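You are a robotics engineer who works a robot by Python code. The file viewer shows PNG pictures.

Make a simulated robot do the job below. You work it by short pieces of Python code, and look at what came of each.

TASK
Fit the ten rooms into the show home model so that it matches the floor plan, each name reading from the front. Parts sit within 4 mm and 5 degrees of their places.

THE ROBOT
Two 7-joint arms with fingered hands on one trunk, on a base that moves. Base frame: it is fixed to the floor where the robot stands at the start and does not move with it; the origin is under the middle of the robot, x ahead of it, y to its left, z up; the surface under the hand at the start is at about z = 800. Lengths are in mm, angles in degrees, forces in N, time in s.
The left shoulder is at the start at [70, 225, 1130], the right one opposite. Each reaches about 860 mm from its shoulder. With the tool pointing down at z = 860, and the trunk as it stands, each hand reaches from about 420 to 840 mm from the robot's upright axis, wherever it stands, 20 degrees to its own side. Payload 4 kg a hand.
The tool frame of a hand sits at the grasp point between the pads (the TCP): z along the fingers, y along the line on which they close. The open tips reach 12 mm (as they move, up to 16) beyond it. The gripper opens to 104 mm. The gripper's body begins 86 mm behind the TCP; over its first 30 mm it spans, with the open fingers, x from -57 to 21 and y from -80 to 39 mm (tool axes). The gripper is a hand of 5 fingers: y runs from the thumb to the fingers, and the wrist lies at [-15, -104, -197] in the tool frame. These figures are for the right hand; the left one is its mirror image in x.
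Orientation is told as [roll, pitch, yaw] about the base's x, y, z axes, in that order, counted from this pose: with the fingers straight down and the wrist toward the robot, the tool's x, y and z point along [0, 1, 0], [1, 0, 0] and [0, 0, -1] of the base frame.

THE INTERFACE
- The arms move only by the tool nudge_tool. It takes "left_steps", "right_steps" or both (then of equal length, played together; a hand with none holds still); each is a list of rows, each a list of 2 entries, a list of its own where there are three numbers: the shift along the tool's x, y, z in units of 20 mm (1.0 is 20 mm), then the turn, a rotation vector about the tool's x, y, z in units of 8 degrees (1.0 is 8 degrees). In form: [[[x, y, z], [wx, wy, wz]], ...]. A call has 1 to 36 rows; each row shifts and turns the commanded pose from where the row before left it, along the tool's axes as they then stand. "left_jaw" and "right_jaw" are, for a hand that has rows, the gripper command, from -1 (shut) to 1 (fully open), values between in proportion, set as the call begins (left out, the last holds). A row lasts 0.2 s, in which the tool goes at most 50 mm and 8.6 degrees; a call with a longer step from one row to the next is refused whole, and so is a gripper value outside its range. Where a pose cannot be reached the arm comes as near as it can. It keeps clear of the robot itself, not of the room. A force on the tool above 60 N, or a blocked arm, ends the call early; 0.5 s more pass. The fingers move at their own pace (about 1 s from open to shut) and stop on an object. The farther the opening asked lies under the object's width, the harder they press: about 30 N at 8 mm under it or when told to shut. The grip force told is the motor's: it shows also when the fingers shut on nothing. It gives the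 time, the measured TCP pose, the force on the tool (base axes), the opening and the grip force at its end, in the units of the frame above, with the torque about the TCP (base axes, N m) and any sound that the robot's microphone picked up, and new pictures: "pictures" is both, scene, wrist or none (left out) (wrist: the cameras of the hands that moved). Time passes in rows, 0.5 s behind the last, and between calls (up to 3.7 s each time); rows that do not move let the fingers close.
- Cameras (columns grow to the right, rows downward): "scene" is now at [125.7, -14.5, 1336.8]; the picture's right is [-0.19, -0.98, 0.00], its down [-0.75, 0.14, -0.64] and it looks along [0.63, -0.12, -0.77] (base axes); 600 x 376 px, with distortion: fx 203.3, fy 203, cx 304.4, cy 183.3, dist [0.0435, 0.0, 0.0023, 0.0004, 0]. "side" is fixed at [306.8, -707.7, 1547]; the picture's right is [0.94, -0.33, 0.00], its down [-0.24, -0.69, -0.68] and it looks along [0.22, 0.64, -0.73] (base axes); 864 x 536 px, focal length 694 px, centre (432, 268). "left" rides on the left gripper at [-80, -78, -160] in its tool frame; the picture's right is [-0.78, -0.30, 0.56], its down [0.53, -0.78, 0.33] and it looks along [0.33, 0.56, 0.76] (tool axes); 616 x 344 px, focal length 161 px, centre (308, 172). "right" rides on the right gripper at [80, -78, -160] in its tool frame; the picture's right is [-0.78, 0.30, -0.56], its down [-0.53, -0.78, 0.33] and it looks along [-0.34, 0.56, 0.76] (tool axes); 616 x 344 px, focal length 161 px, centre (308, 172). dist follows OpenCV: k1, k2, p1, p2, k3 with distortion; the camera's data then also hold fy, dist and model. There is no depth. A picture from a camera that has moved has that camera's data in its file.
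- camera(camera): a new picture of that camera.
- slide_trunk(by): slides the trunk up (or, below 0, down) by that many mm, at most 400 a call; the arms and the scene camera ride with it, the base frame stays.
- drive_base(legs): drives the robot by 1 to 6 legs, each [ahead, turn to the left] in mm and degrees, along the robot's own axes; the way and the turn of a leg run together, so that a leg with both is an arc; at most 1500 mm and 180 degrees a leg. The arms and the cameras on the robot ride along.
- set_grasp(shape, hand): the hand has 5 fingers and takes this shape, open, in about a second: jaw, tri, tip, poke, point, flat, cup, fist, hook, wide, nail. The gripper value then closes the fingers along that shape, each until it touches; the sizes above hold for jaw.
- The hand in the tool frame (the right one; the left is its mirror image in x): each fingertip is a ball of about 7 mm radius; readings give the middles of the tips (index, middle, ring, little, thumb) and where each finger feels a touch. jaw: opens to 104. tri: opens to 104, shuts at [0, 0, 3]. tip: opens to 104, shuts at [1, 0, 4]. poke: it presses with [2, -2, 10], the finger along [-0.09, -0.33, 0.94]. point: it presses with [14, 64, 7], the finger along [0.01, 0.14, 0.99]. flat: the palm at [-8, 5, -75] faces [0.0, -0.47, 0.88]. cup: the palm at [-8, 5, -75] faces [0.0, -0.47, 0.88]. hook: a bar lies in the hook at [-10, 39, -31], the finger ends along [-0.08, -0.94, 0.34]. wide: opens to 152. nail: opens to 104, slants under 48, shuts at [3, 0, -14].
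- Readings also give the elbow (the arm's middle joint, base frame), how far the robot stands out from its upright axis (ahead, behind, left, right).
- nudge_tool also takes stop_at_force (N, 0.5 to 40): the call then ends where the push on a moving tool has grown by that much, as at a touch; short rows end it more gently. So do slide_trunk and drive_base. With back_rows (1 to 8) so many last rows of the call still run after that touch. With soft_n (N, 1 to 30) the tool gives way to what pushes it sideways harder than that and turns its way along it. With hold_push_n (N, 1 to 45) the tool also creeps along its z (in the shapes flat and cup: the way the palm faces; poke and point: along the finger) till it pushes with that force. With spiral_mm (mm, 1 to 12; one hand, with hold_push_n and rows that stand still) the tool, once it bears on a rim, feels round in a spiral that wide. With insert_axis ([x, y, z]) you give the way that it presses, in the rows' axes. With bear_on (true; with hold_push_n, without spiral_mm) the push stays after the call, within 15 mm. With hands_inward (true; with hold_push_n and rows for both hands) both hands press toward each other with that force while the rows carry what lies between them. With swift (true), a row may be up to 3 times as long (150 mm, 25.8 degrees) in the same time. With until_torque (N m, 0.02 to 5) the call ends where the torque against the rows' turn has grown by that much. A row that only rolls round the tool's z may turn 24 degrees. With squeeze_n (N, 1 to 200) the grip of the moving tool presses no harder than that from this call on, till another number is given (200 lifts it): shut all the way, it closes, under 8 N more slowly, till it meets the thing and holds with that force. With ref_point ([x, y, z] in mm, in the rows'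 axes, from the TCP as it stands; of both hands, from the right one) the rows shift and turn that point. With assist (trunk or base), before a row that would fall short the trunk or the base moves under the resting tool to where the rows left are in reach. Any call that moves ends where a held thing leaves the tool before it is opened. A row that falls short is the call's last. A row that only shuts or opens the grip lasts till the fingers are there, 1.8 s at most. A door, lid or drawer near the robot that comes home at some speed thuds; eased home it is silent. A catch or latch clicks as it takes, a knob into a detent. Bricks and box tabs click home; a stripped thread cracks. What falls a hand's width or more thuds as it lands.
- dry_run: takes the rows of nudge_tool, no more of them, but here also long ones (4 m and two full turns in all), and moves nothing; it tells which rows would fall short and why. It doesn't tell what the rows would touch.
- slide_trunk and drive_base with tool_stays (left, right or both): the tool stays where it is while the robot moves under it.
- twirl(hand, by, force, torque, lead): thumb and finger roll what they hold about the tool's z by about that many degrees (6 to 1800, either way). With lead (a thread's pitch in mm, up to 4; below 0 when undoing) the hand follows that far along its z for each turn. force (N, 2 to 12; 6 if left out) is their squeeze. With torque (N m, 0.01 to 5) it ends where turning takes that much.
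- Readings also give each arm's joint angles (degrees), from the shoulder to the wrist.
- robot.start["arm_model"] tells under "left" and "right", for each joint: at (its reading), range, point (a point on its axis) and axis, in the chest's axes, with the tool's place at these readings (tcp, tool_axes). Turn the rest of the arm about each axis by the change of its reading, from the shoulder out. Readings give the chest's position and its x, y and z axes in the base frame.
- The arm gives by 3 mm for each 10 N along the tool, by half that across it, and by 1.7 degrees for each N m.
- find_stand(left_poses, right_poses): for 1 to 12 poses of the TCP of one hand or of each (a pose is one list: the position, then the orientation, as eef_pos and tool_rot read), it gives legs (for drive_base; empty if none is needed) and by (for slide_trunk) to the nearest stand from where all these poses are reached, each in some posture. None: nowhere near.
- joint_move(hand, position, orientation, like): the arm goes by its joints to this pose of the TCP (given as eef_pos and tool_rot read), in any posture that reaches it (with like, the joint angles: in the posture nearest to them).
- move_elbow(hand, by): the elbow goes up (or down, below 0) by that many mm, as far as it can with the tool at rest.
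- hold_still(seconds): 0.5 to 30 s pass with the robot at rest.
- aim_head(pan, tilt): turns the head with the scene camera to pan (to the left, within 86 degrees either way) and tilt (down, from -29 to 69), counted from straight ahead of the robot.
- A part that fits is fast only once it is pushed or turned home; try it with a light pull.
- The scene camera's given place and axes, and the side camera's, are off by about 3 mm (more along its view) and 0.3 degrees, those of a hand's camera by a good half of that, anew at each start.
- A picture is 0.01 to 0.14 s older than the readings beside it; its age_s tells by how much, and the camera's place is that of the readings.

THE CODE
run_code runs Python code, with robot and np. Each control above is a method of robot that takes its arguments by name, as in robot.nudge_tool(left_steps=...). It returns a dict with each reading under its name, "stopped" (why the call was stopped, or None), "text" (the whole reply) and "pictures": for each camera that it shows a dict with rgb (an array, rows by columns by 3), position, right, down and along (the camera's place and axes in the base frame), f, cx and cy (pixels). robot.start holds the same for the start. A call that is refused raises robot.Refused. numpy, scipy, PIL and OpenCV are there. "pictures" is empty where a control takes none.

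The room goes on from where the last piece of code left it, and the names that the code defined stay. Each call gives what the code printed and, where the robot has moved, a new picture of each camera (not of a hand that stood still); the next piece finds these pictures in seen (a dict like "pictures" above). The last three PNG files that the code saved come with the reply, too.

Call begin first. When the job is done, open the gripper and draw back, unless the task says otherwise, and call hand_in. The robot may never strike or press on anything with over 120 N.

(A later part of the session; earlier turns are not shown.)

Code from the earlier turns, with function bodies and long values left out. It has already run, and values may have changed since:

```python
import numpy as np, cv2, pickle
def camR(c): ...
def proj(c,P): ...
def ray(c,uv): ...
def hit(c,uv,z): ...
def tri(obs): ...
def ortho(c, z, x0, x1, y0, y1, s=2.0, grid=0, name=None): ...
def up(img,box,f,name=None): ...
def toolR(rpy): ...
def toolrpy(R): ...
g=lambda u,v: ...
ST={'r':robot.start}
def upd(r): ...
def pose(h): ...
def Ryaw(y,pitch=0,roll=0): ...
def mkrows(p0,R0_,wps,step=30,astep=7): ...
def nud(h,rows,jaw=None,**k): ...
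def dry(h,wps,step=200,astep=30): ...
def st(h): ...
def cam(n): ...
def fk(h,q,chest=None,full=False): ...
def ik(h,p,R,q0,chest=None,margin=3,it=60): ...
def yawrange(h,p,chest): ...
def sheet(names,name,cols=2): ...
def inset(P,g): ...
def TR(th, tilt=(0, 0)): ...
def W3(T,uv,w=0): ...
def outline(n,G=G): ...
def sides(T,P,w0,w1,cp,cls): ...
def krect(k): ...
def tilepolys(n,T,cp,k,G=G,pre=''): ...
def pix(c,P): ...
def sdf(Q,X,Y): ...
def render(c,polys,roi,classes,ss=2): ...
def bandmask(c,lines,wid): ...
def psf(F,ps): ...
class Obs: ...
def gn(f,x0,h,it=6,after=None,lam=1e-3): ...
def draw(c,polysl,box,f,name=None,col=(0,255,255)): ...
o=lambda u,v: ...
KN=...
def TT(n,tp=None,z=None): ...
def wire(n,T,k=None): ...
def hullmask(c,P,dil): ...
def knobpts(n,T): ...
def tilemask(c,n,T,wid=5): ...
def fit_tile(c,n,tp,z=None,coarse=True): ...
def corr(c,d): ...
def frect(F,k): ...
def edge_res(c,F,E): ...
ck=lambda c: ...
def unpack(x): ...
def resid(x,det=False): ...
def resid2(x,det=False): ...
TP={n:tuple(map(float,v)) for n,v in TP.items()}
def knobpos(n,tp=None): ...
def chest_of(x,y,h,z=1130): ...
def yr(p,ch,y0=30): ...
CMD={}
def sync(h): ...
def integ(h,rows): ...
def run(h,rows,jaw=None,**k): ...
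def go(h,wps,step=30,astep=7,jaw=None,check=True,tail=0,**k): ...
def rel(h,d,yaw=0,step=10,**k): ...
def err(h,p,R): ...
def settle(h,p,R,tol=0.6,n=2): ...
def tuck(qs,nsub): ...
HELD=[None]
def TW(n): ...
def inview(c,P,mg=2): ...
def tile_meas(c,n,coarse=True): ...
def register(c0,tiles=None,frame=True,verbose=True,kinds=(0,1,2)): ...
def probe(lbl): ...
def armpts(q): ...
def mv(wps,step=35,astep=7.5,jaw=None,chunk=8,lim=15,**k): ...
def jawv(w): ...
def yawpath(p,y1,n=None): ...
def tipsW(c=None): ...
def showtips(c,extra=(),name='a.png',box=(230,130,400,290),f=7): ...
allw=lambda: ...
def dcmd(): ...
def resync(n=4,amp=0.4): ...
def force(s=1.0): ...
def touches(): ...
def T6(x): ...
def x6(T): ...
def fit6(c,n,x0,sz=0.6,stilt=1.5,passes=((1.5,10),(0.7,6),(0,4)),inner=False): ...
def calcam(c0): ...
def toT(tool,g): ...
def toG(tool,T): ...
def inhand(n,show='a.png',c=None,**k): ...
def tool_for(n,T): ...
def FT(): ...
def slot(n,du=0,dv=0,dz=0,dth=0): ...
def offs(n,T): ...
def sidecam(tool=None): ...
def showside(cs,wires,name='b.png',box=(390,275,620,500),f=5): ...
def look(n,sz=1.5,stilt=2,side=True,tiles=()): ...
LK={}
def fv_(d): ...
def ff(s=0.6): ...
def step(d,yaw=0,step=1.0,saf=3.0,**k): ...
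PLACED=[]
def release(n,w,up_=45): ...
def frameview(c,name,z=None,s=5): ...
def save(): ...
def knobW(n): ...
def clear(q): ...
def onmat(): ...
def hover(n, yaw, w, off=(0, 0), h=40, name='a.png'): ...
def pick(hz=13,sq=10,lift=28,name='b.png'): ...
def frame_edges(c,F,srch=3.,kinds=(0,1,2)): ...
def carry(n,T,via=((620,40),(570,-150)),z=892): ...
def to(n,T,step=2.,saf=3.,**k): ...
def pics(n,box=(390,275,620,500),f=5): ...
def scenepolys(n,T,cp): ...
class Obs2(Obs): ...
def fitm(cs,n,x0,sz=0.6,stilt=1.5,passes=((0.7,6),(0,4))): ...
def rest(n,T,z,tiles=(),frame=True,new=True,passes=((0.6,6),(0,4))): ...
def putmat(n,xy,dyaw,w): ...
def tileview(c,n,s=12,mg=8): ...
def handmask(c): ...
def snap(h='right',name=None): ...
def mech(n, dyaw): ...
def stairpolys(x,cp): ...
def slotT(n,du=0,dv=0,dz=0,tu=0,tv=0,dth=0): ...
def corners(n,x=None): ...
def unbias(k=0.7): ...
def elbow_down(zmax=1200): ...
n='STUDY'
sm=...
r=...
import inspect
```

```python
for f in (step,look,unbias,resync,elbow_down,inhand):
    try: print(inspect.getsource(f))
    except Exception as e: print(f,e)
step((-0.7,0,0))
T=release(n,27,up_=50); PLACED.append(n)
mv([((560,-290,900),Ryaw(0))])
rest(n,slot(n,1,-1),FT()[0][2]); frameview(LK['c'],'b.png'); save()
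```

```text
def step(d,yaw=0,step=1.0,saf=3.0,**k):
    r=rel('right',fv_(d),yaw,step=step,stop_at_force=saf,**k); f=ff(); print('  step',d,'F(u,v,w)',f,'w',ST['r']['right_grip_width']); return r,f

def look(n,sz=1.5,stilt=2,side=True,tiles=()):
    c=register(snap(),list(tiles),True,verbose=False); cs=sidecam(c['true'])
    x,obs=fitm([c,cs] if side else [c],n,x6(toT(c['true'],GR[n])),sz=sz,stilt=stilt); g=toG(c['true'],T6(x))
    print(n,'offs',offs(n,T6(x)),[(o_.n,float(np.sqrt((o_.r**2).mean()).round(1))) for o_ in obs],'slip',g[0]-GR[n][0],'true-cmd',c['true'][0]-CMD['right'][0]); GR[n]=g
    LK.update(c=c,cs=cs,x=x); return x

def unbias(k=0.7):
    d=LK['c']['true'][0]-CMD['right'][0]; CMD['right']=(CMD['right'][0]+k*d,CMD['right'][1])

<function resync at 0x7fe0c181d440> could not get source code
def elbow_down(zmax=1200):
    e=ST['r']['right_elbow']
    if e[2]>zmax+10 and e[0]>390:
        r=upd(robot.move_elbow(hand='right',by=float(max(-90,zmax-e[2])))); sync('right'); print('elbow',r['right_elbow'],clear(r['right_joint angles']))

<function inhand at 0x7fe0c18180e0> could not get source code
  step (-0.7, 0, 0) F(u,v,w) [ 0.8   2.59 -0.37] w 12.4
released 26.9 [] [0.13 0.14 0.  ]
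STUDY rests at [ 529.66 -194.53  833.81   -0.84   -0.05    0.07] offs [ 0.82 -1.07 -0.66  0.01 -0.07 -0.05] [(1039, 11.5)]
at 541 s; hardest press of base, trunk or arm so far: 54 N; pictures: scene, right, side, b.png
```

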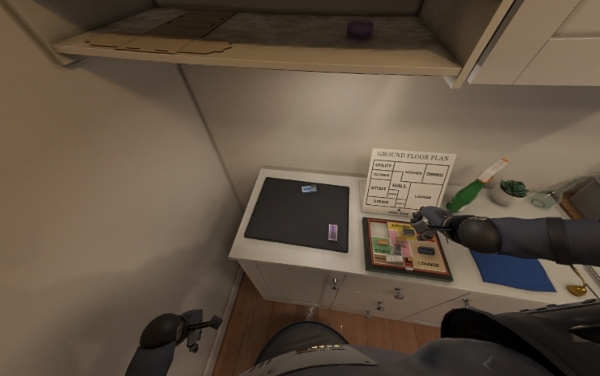

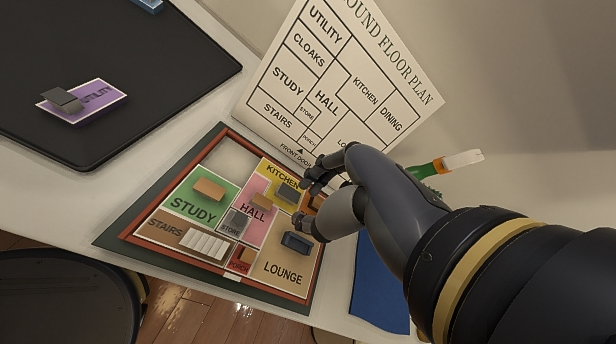

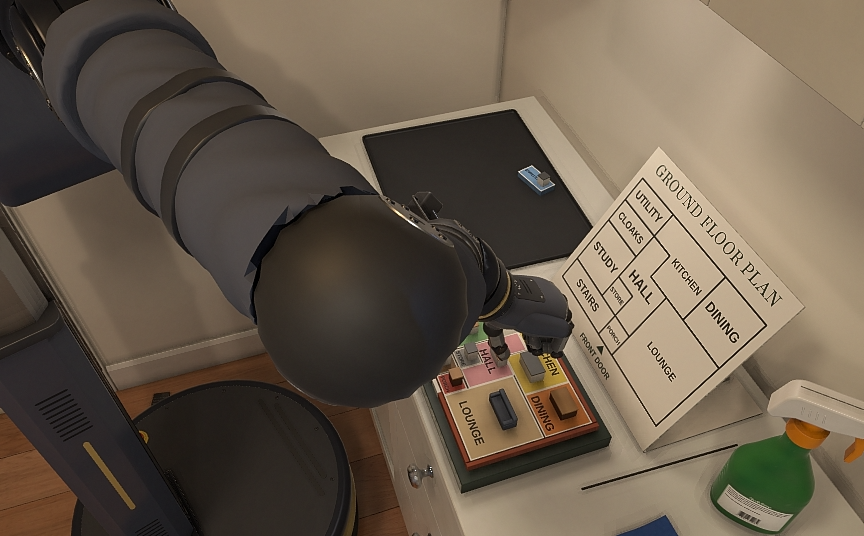

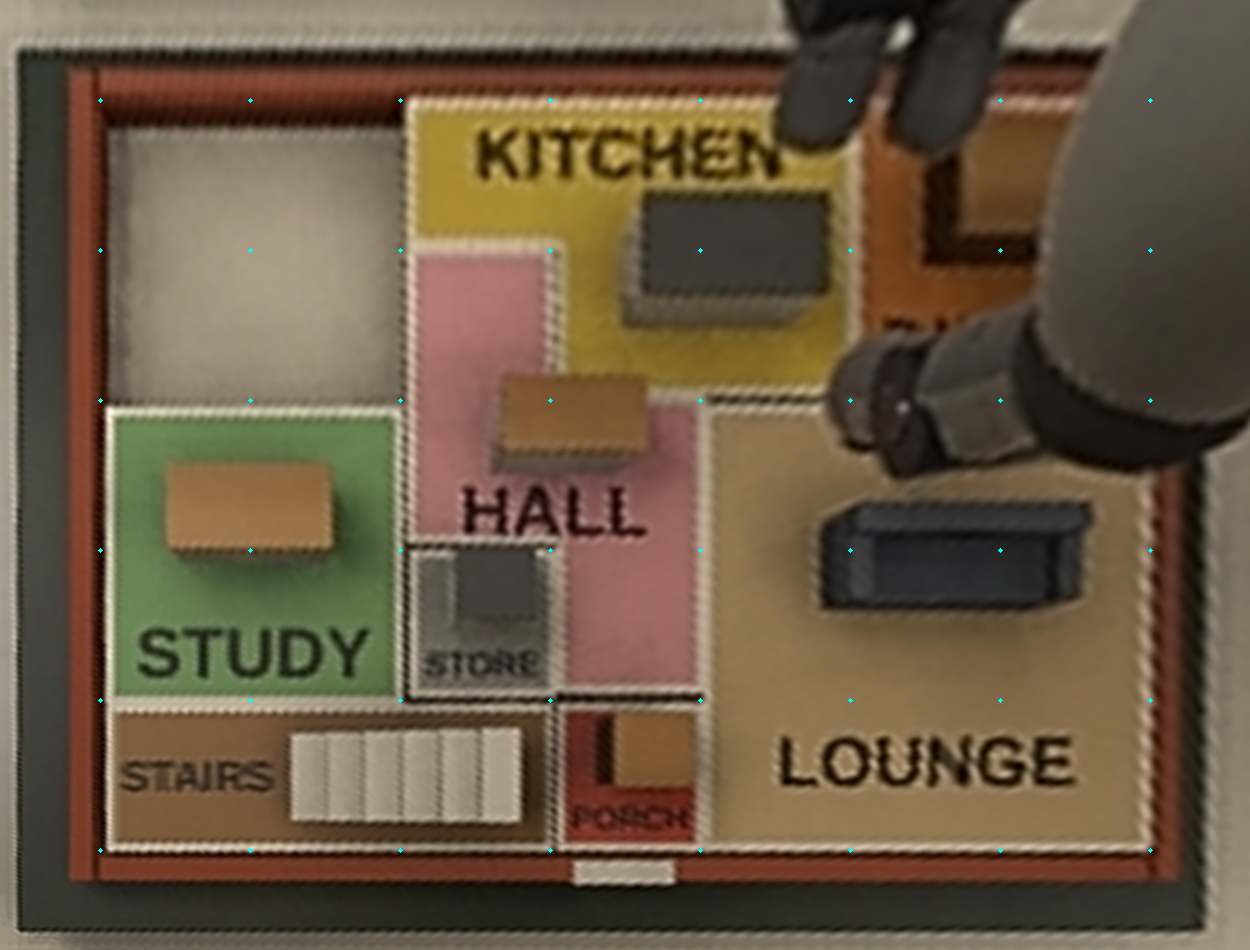

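```python
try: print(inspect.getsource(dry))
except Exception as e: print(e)
st('right')
print(TP['CLOAKS'],TP['UTILITY'],KN['CLOAKS'],KN['UTILITY'],outline('CLOAKS'),outline('UTILITY'),knobW('CLOAKS'),knobW('UTILITY'))
def sim(wps,q=None,start=None,step=35,astep=7.5):
    h='right'; keep=CMD[h]; 
    if start is not None: CMD[h]=start
    rows=mkrows(*CMD[h],wps,step,astep); q=np.array(ST['r']['right_joint angles']) if q is None else q; worst=(999,''); bad=0
    for row in rows:
        integ(h,[row]); q,ok=ik(h,*CMD[h],q,margin=0); worst=min(worst,clear(q)); bad+=not ok
    CMD[h]=keep; return q.round(0),worst,bad,len(rows)
for nn,yaws in (('CLOAKS',(-76.4,13.6,103.6)),('UTILITY',(179.7,89.7,-0.3))):
    kp=knobW(nn)
    for y in yaws:
        w=[((620,-120,900),Ryaw(y*0.4))]+[((kp[0],kp[1],890),Ryaw(y)),(kp+[0,0,13],Ryaw(y))]
        print(nn,y,sim(w)); 
        rows=mkrows(*CMD['right'],w,45,8.5)
        print('   ',robot.dry_run(right_steps=rows[:36])['text'][:300],len(rows))
print([ (j['range']) for j in robot.start['arm_model']['right']['joints']] if 'joints' in robot.start['arm_model']['right'] else robot.start['arm_model']['right'])
```

```text
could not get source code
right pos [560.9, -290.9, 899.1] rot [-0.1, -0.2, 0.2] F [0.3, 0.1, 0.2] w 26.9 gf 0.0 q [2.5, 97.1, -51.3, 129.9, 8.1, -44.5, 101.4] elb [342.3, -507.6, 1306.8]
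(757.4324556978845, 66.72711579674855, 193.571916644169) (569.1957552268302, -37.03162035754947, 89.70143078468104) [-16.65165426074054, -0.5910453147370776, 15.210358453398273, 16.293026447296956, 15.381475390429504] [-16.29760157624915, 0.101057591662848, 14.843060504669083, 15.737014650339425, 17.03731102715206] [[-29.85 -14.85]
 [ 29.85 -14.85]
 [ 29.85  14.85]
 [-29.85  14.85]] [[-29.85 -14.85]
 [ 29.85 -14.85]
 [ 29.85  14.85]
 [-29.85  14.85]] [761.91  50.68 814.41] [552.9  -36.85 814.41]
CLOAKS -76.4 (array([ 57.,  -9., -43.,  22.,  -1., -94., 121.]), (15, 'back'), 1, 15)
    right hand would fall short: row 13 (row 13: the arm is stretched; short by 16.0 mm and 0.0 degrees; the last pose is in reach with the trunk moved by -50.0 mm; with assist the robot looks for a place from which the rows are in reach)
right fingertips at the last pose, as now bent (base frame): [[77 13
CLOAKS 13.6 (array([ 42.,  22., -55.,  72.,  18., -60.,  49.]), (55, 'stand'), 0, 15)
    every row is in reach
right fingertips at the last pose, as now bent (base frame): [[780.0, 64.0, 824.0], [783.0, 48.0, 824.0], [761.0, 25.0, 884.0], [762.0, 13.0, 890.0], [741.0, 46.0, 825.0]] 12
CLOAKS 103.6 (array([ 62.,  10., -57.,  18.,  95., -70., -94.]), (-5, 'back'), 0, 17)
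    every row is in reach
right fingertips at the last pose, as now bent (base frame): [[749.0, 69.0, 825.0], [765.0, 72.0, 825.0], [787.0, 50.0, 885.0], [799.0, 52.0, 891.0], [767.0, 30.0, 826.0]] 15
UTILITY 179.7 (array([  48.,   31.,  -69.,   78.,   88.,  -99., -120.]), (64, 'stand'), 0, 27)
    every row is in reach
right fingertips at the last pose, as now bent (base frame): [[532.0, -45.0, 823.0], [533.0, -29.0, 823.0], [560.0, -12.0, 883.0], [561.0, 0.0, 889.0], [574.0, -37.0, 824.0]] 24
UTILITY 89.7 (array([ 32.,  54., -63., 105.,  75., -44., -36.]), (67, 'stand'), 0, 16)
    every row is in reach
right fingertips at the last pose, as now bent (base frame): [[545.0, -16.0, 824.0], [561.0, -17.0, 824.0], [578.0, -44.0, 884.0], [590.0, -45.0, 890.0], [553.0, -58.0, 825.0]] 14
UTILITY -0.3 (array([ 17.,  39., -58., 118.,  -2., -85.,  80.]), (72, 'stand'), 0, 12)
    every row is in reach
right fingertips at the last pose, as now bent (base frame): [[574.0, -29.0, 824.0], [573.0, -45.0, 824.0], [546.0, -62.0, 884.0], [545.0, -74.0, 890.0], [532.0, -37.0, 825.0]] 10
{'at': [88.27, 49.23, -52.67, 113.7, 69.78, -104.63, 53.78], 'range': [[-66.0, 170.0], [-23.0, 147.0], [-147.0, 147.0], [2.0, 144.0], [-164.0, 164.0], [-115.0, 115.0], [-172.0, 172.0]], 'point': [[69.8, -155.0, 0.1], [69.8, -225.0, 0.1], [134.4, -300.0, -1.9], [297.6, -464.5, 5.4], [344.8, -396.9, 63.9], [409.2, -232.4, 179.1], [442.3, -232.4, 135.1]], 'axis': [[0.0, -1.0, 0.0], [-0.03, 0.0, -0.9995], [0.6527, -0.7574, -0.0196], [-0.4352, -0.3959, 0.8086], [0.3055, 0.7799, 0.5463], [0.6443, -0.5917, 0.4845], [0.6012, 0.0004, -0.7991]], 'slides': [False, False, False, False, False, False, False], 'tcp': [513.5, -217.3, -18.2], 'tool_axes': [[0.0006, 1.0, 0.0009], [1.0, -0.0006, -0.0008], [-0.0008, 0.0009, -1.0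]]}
at 541 s; hardest press of base, trunk or arm so far: 54 N; pictures: scene, side
```

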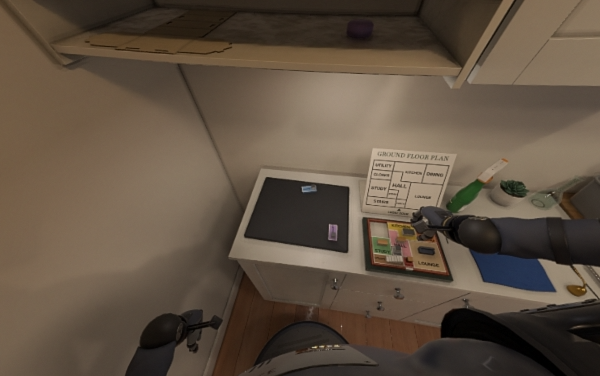

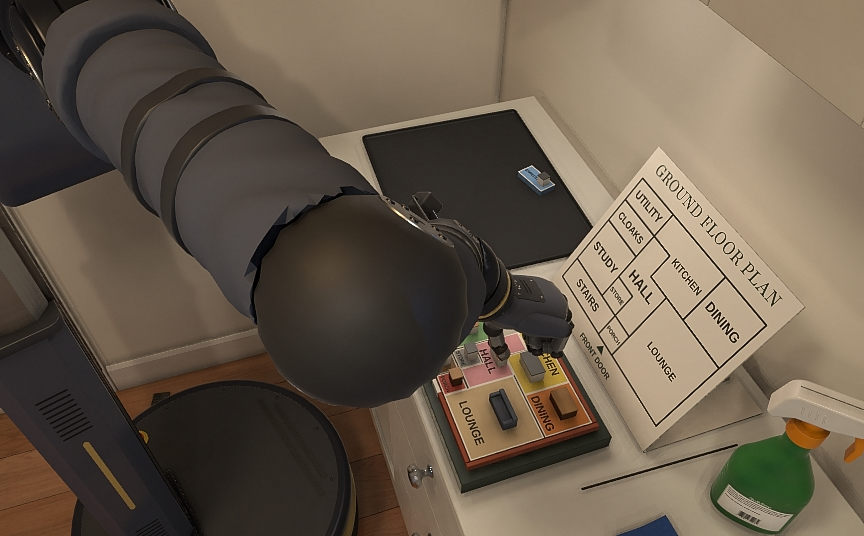

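```python
mv([((610,-130,905),Ryaw(10))])
upd(robot.set_grasp(shape='tip',hand='right')); sync('right')
elbow_down(1170)
n='CLOAKS'
mv([((700,20,900),Ryaw(13.6))],jaw=jawv(31))
print(hover(n,TP[n][2]-180,31))
```

```text
NOTE off [-2.1 -3.5 -3.9] [0.03 0.32 0.2 ]
NOTE off [-2.39 -4.52 -1.39] [0.05 0.22 0.17]
bias [2.35 3.35 2.22]
reg [0. 0. 0. 0. 0. 0.] {} edges 0 
   true tcp [760.37  49.07 853.11] [ 0.04  0.3  13.41] minus read [0. 0. 0.]
CLOAKS moved by [-0.31 -0.54  0.2 ] rms 10.9 431
right pos [761.5, 50.2, 853.7] rot [0.2, 0.4, 13.4] F [1.4, 1.2, -0.3] w 30.1 gf 0.0 q [44.0, 23.7, -55.6, 76.4, 20.2, -64.0, 50.1] elb [482.5, -241.6, 1066.5]
[-0.31 -0.54  0.2 ]
at 549 s; hardest press of base, trunk or arm so far: 54 N; pictures: scene, right, side, a.png
```

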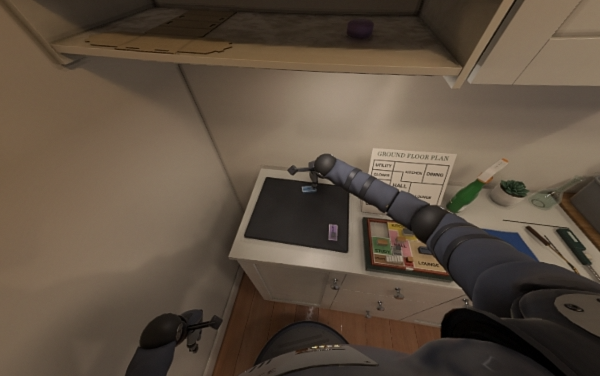

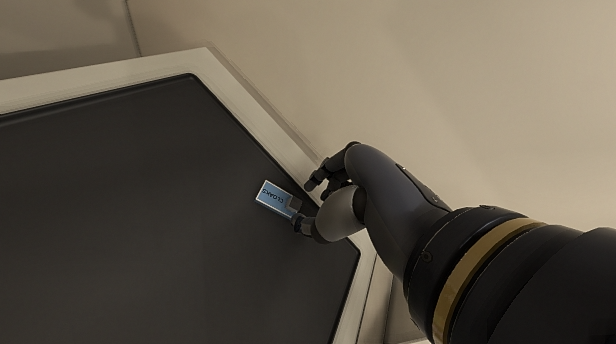

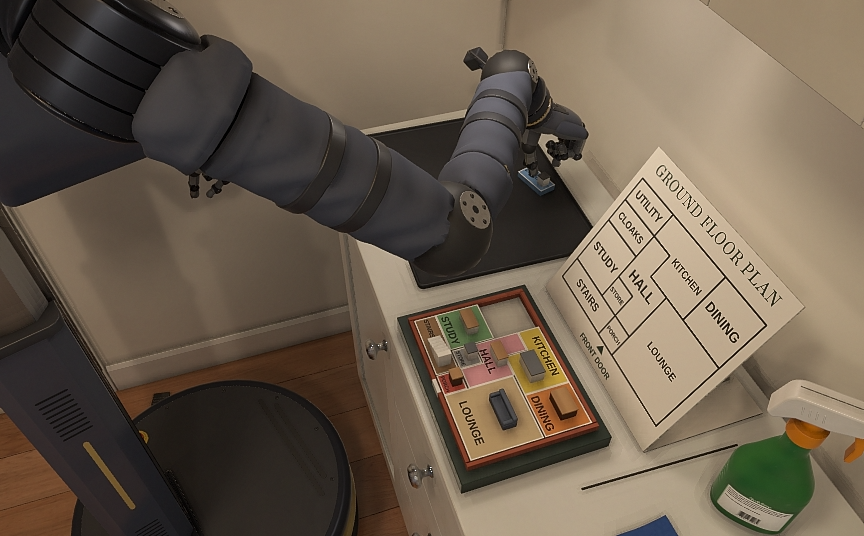

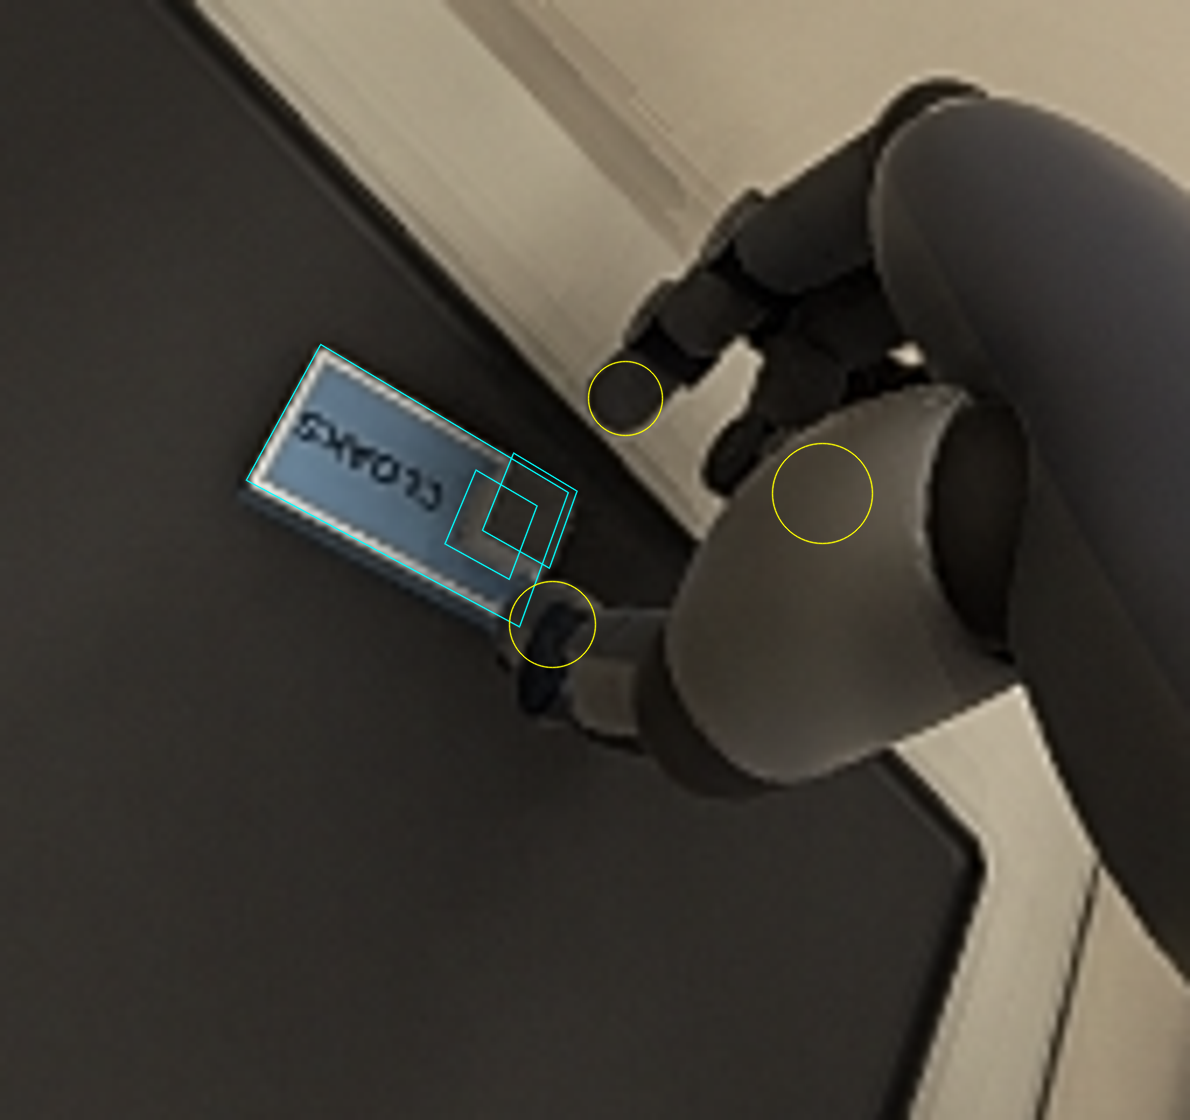

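```python
print(pick(hz=13.5,sq=10))
```

```text
right pos [761.1, 49.7, 828.5] rot [0.2, 0.4, 13.4] F [-0.4, -0.8, 0.1] w 30.1 gf 0.0 q [42.6, 22.6, -56.0, 72.9, 18.8, -60.5, 50.2] elb [479.0, -232.1, 1060.5]
[-0.1   0.04 -0.09] []
grip 9.2 10.1 [[0.9, 8.7, 4.8], [-9.3, -3.3, -58.3], [-24.9, -5.5, -63.8], [-37.4, -6.8, -70.8], [-0.2, -14.6, 1.5]] ['right_touch: [[1.1, 5.1, 4.4], -, -, -, [0.0, -9.8, 1.7]]']
inhand CLOAKS change [-2.65  0.01 -0.02  1.8  -0.04  0.06] now [ 754.78   66.73  814.39 -164.63   -0.04    0.06] rms 10.5 in tool [18.67 -3.07 13.94]
weight [ 0.14 -0.08 -0.33] ['right_touch: [[1.5, 4.9, 3.6], -, -, -, [-1.0, -9.1, 1.8]]']
inhand CLOAKS change [-0.05 -0.02 -0.07  0.21 -0.12 -0.  ] now [ 753.67   66.43  843.26 -164.55   -0.19    0.12] rms 11.9 in tool [18.67 -3.12 14.01]
True
at 557 s; hardest press of base, trunk or arm so far: 54 N; pictures: scene, right, side, b.png
```

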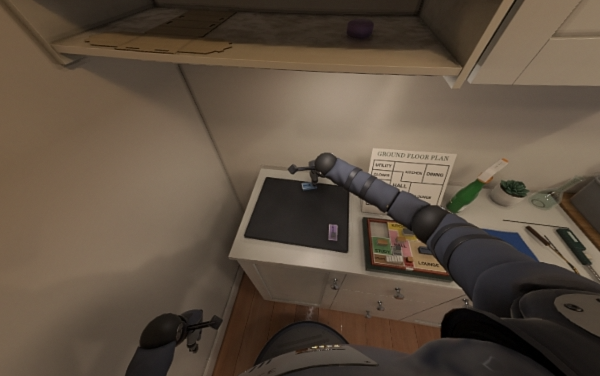

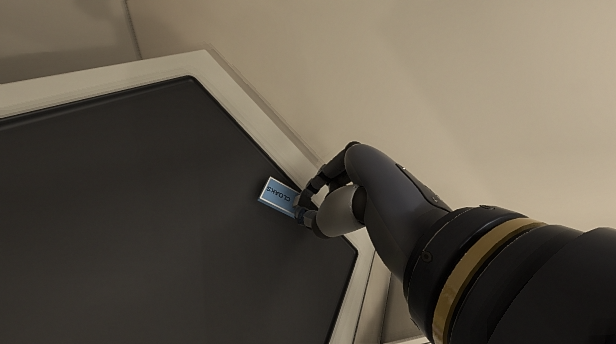

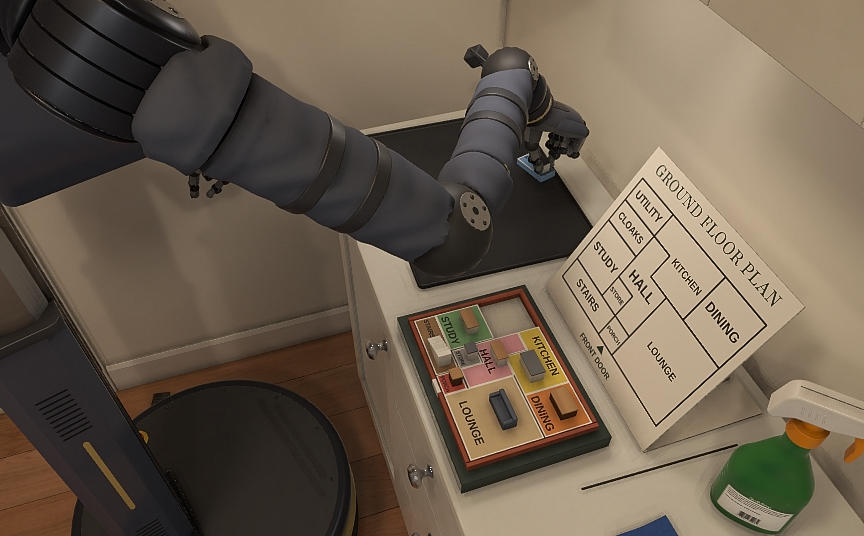

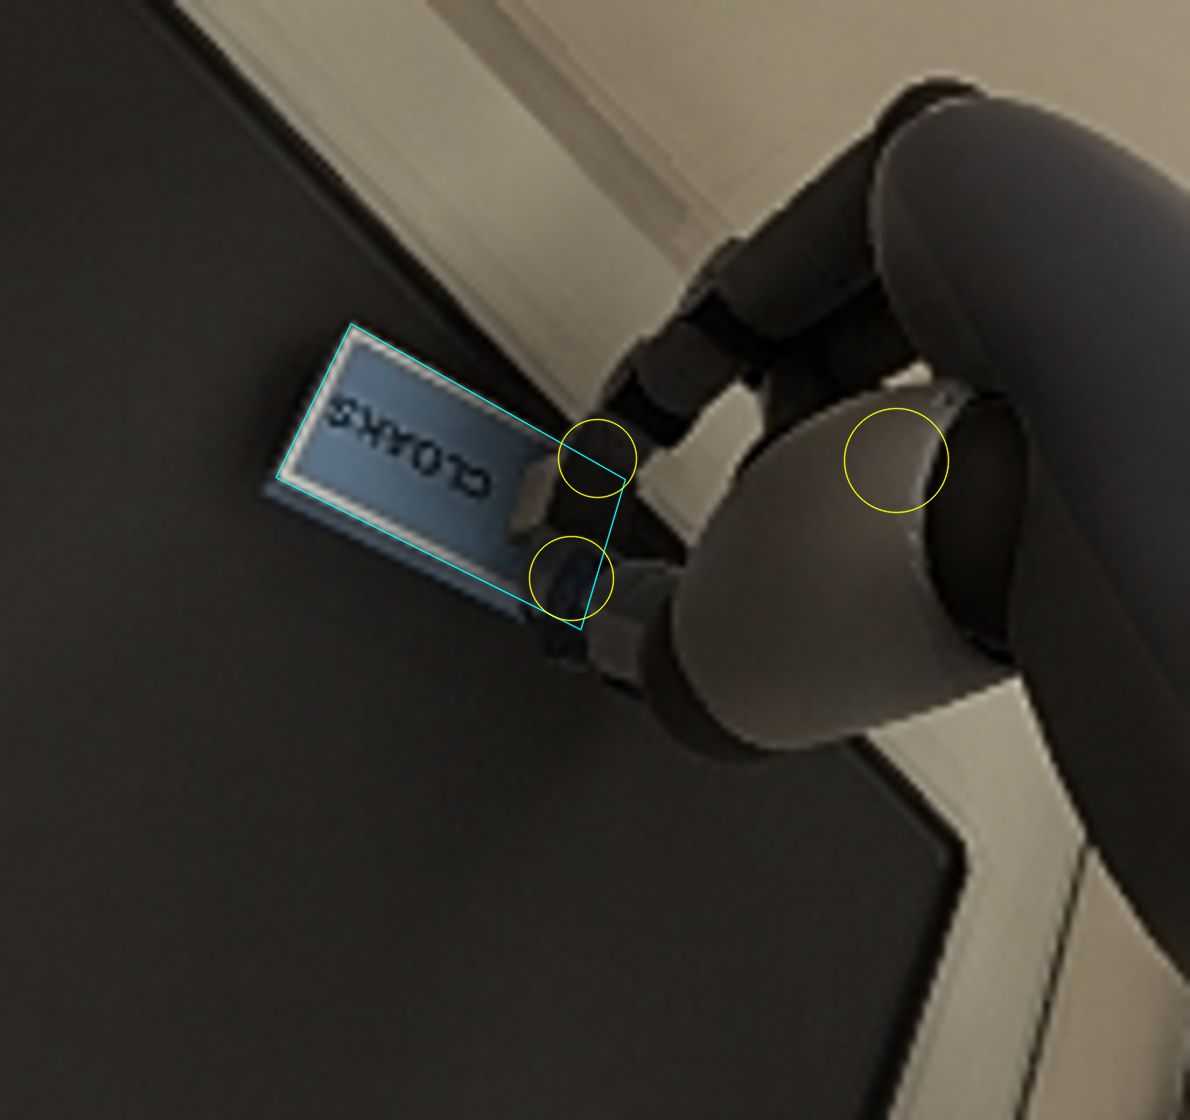

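```python
putmat(n,(655,55),80,25)
print(TP[n]); st('right')
```

```text
bias [-0.49  0.73  3.47]
inhand CLOAKS change [-0.21  0.35 -0.05 -1.06 -0.22 -0.75] now [638.05  52.07 828.36 -85.4    0.01  -0.24] rms 10.0 in tool [18.85 -2.75 14.07]
STOPPED: stopped in row 6 (right hand): the force on the tool changed by as much as was asked; the commanded pose now lies on the row's line, as far along as the tool got
[-0.08  0.01  1.01]
right pos [659.3, 54.9, 828.4] rot [0.6, -0.1, 94.5] F [-0.5, -0.3, 1.5] w 8.8 gf 10.5 q [46.6, 31.9, -63.7, 73.6, 85.2, -54.8, -52.9] elb [489.4, -280.7, 1087.1]
released 25.0 [] [-0.04  0.22 -0.14]
CLOAKS rests at [638.89  50.34 814.59 -84.42  -0.07   0.66] offs  [(458, 9.9)]
(638.8933689909533, 50.33662686125525, -84.42497117960446)
right pos [656.8, 54.9, 872.9] rot [0.5, -0.1, 94.5] F [0.4, -0.2, 0.5] w 25.0 gf 0.1 q [49.2, 34.7, -62.7, 80.3, 84.6, -58.4, -47.1] elb [496.1, -293.8, 1104.2]
at 570 s; hardest press of base, trunk or arm so far: 54 N; pictures: scene, right, side
```

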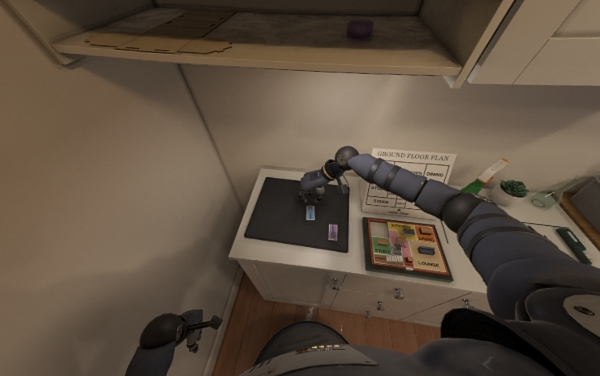

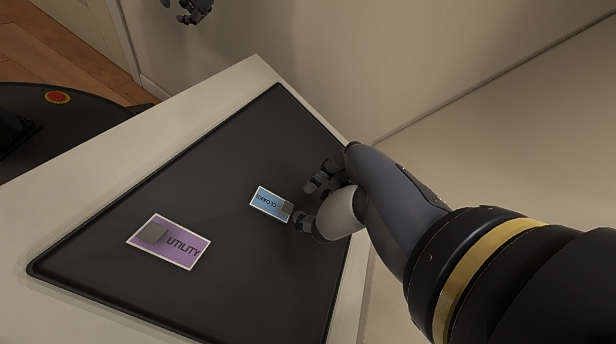

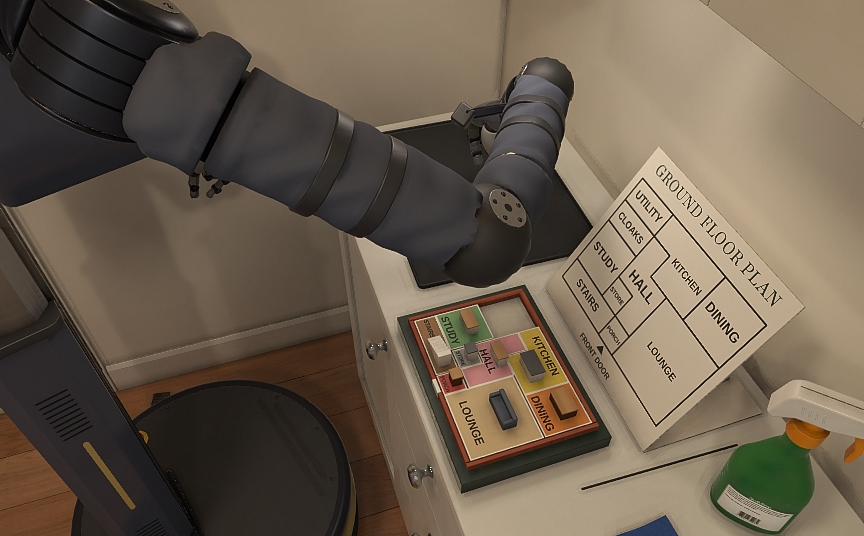

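```python
print(hover(n,TP[n][2]+90,31,off=(-0.3,1.5)))
```

```text
bias [-0.6   1.11 -0.24]
reg [0. 0. 0. 0. 0. 0.] {} edges 0 
   true tcp [657.4   51.64 851.63] [ 0.15 -0.2   5.66] minus read [0. 0. 0.]
CLOAKS moved by [-0.05  1.49 -0.11] rms 6.3 458
right pos [657.5, 50.6, 852.0] rot [0.1, -0.1, 5.6] F [0.3, -0.6, -0.2] w 29.3 gf 0.0 q [33.1, 25.4, -56.2, 97.8, 7.3, -80.5, 66.4] elb [441.4, -264.3, 1033.5]
[-0.05  1.49 -0.11]
at 576 s; hardest press of base, trunk or arm so far: 54 N; pictures: scene, right, side, a.png
```

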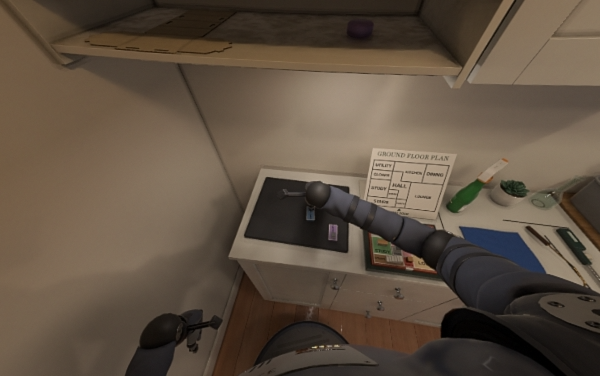

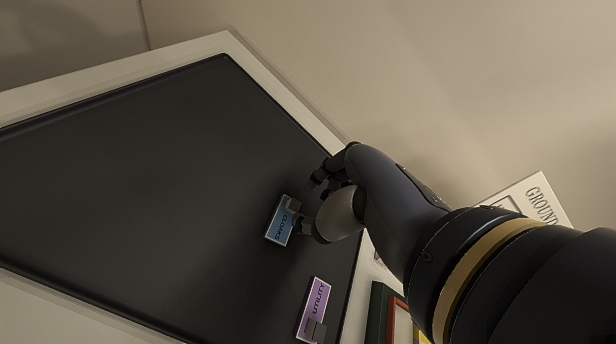

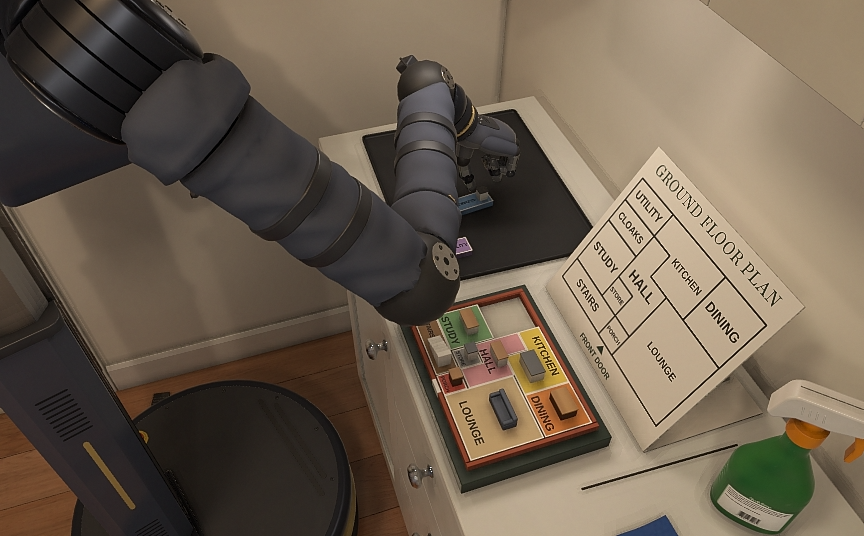

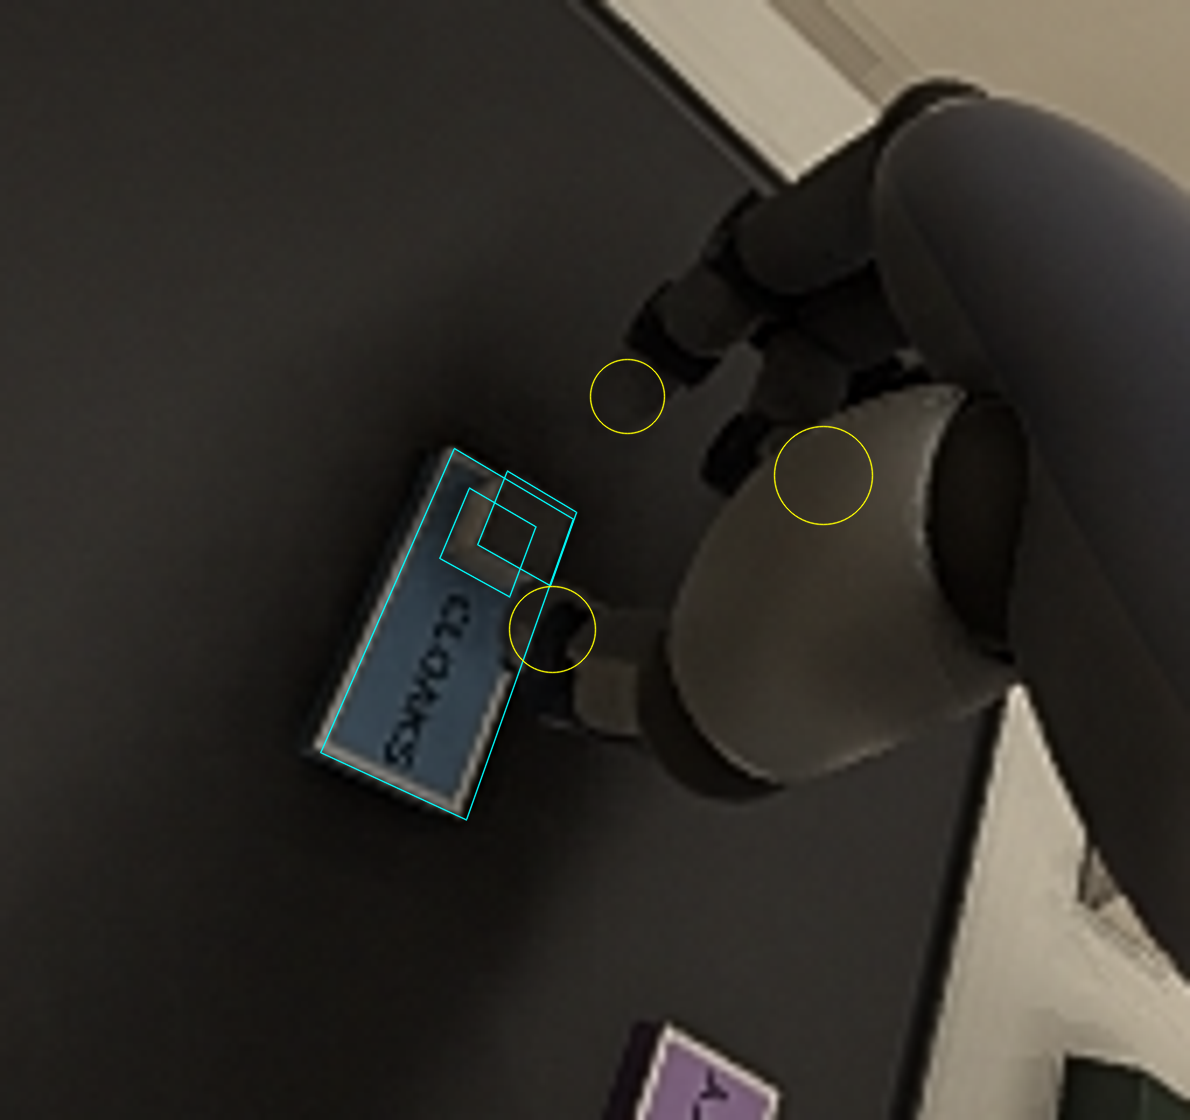

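```python
KN[n]=list(KN[n]); KN[n][1]=-0.2
TP[n]=(TP[n][0],TP[n][1]+1.2,TP[n][2]-0.1); print(CMD['right'][0],knobW(n))
print(pick(hz=13.5,sq=10))
T=slot(n,0,0,25); p1,R1=tool_for(n,T); print(p1,toolrpy(R1))
print(sim([((650,40,892),Ryaw(20)),((600,-100,892),Ryaw(55)),((p1[0],p1[1],892),R1),(p1,R1),tool_for(n,slotT(n,-3,7,9.5,0,7))]))
```

```text
[656.93  52.39 852.41] [655.45  53.32 814.41]
right pos [656.4, 52.6, 826.8] rot [0.0, 0.0, 5.6] F [0.7, 0.5, 0.1] w 29.3 gf 0.2 q [31.6, 24.6, -56.9, 94.5, 5.4, -77.1, 67.2] elb [433.0, -258.8, 1023.3]
[ 0.02 -0.23  0.02] []
grip 7.3 9.9 [[1.9, 8.4, 3.4], [-7.2, -3.1, -58.1], [-25.2, -5.2, -64.6], [-36.5, -6.5, -70.1], [0.0, -13.7, 3.4]] ['right_touch: [[2.4, 5.7, 3.9], -, -, -, [0.0, -9.5, 2.8]]']
inhand CLOAKS change [-1.82 -1.66  0.01  5.24 -0.01 -0.01] now [637.08  49.87 814.42 -79.29  -0.01  -0.01] rms 7.2 in tool [ -0.36 -18.56  13.86]
weight [-0.29 -0.19 -0.17] ['right_touch: [[2.5, 5.3, 3.7], -, -, -, [1.1, -9.2, 3.3]]']
inhand CLOAKS change [-0.62  1.85  0.03 -2.5  -0.01  0.02] now [637.04  51.74 841.56 -81.84  -0.02  -0.07] rms 11.2 in tool [  1.54 -19.    13.83]
True
[ 578.43 -175.55  873.34] [ 0.17 -0.14 86.61]
(array([ 26.,  74., -58., 100., 118., -40., -76.]), (71, 'stand'), 0, 14)
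at 584 s; hardest press of base, trunk or arm so far: 54 N; pictures: scene, right, side, b.png
```

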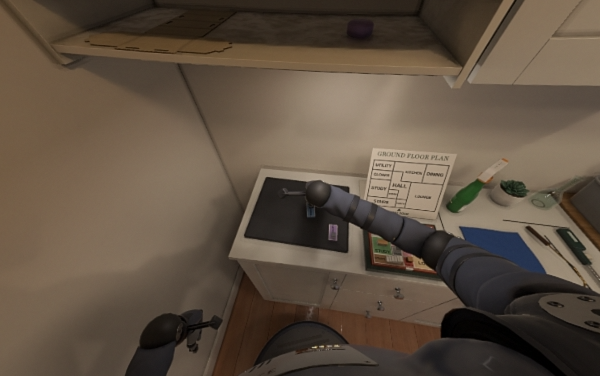

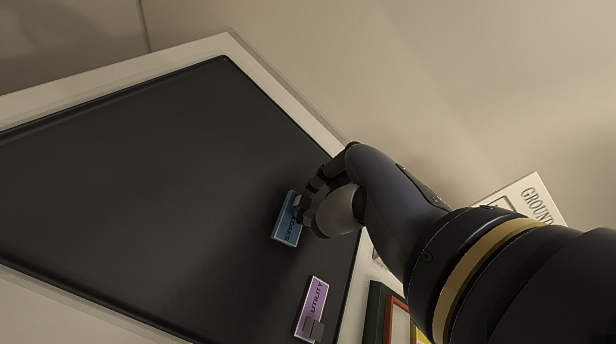

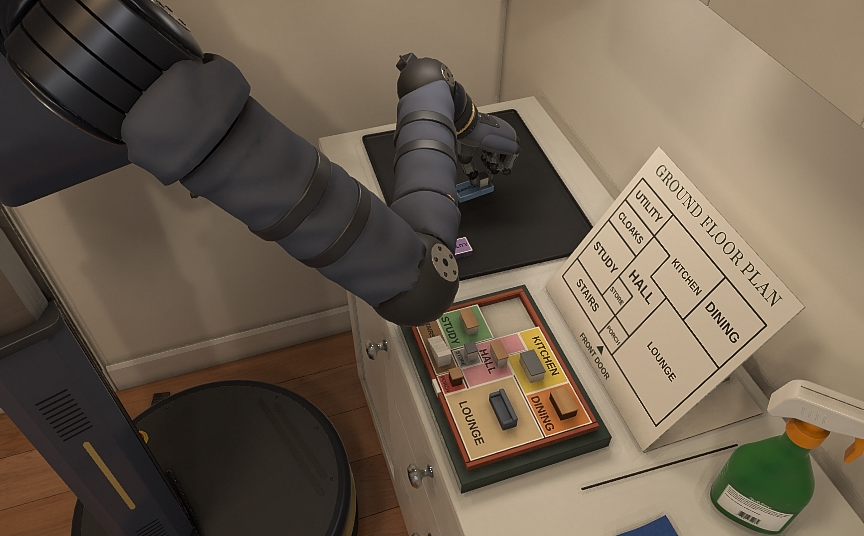

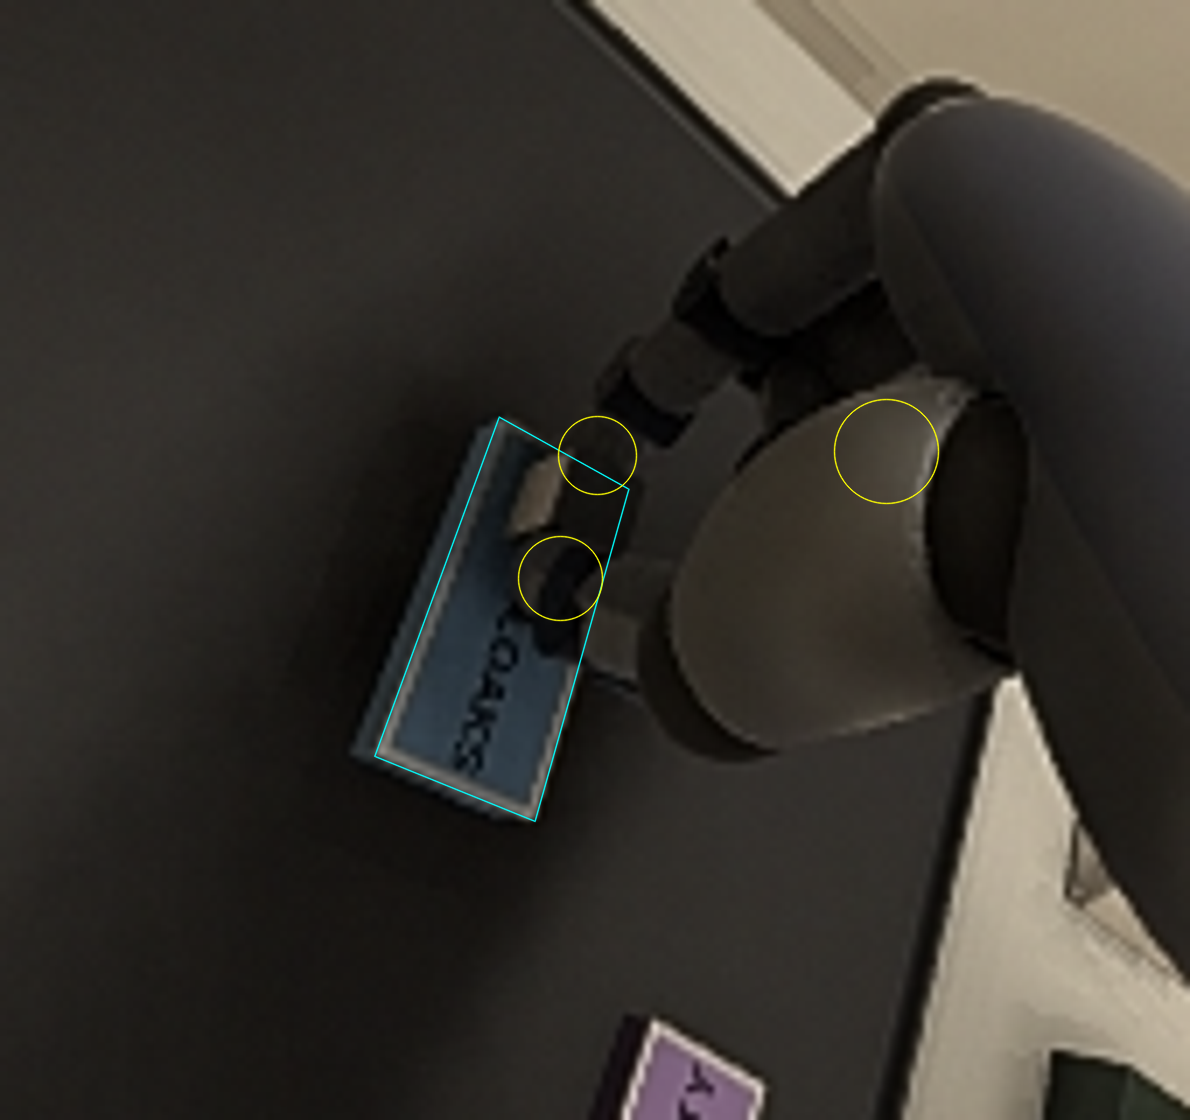

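```python
carry(n,slot(n,-1,9,20),via=((640,20),(595,-100)))
x=look(n,sz=1,stilt=3); pics(n); corners(n)
```

```text
bias [ 0.46 -2.58 -0.51]
right pos [587.2, -177.2, 867.7] rot [0.2, -0.1, 86.5] F [0.5, 0.5, -0.3] w 6.9 gf 10.0 q [30.6, 74.0, -59.3, 103.1, 103.8, -43.1, -61.0] elb [385.2, -475.0, 1192.3]
CLOAKS offs [-0.31 13.37 19.31  2.54 19.47  6.66] [(484, 22.2)] slip [-3.98  1.18  1.81] true-cmd [-0.08  0.9   1.62]
   bottom corners FL,FR,BR,BL (du,dv,above top plane): [[-0.9, 15.7, 7.9], [-1.3, 19.4, 2.0], [-2.0, 17.6, 12.0], [-1.6, 14.0, 17.9]]
at 590 s; hardest press of base, trunk or arm so far: 54 N; pictures: scene, right, side, b.png, a.png
```

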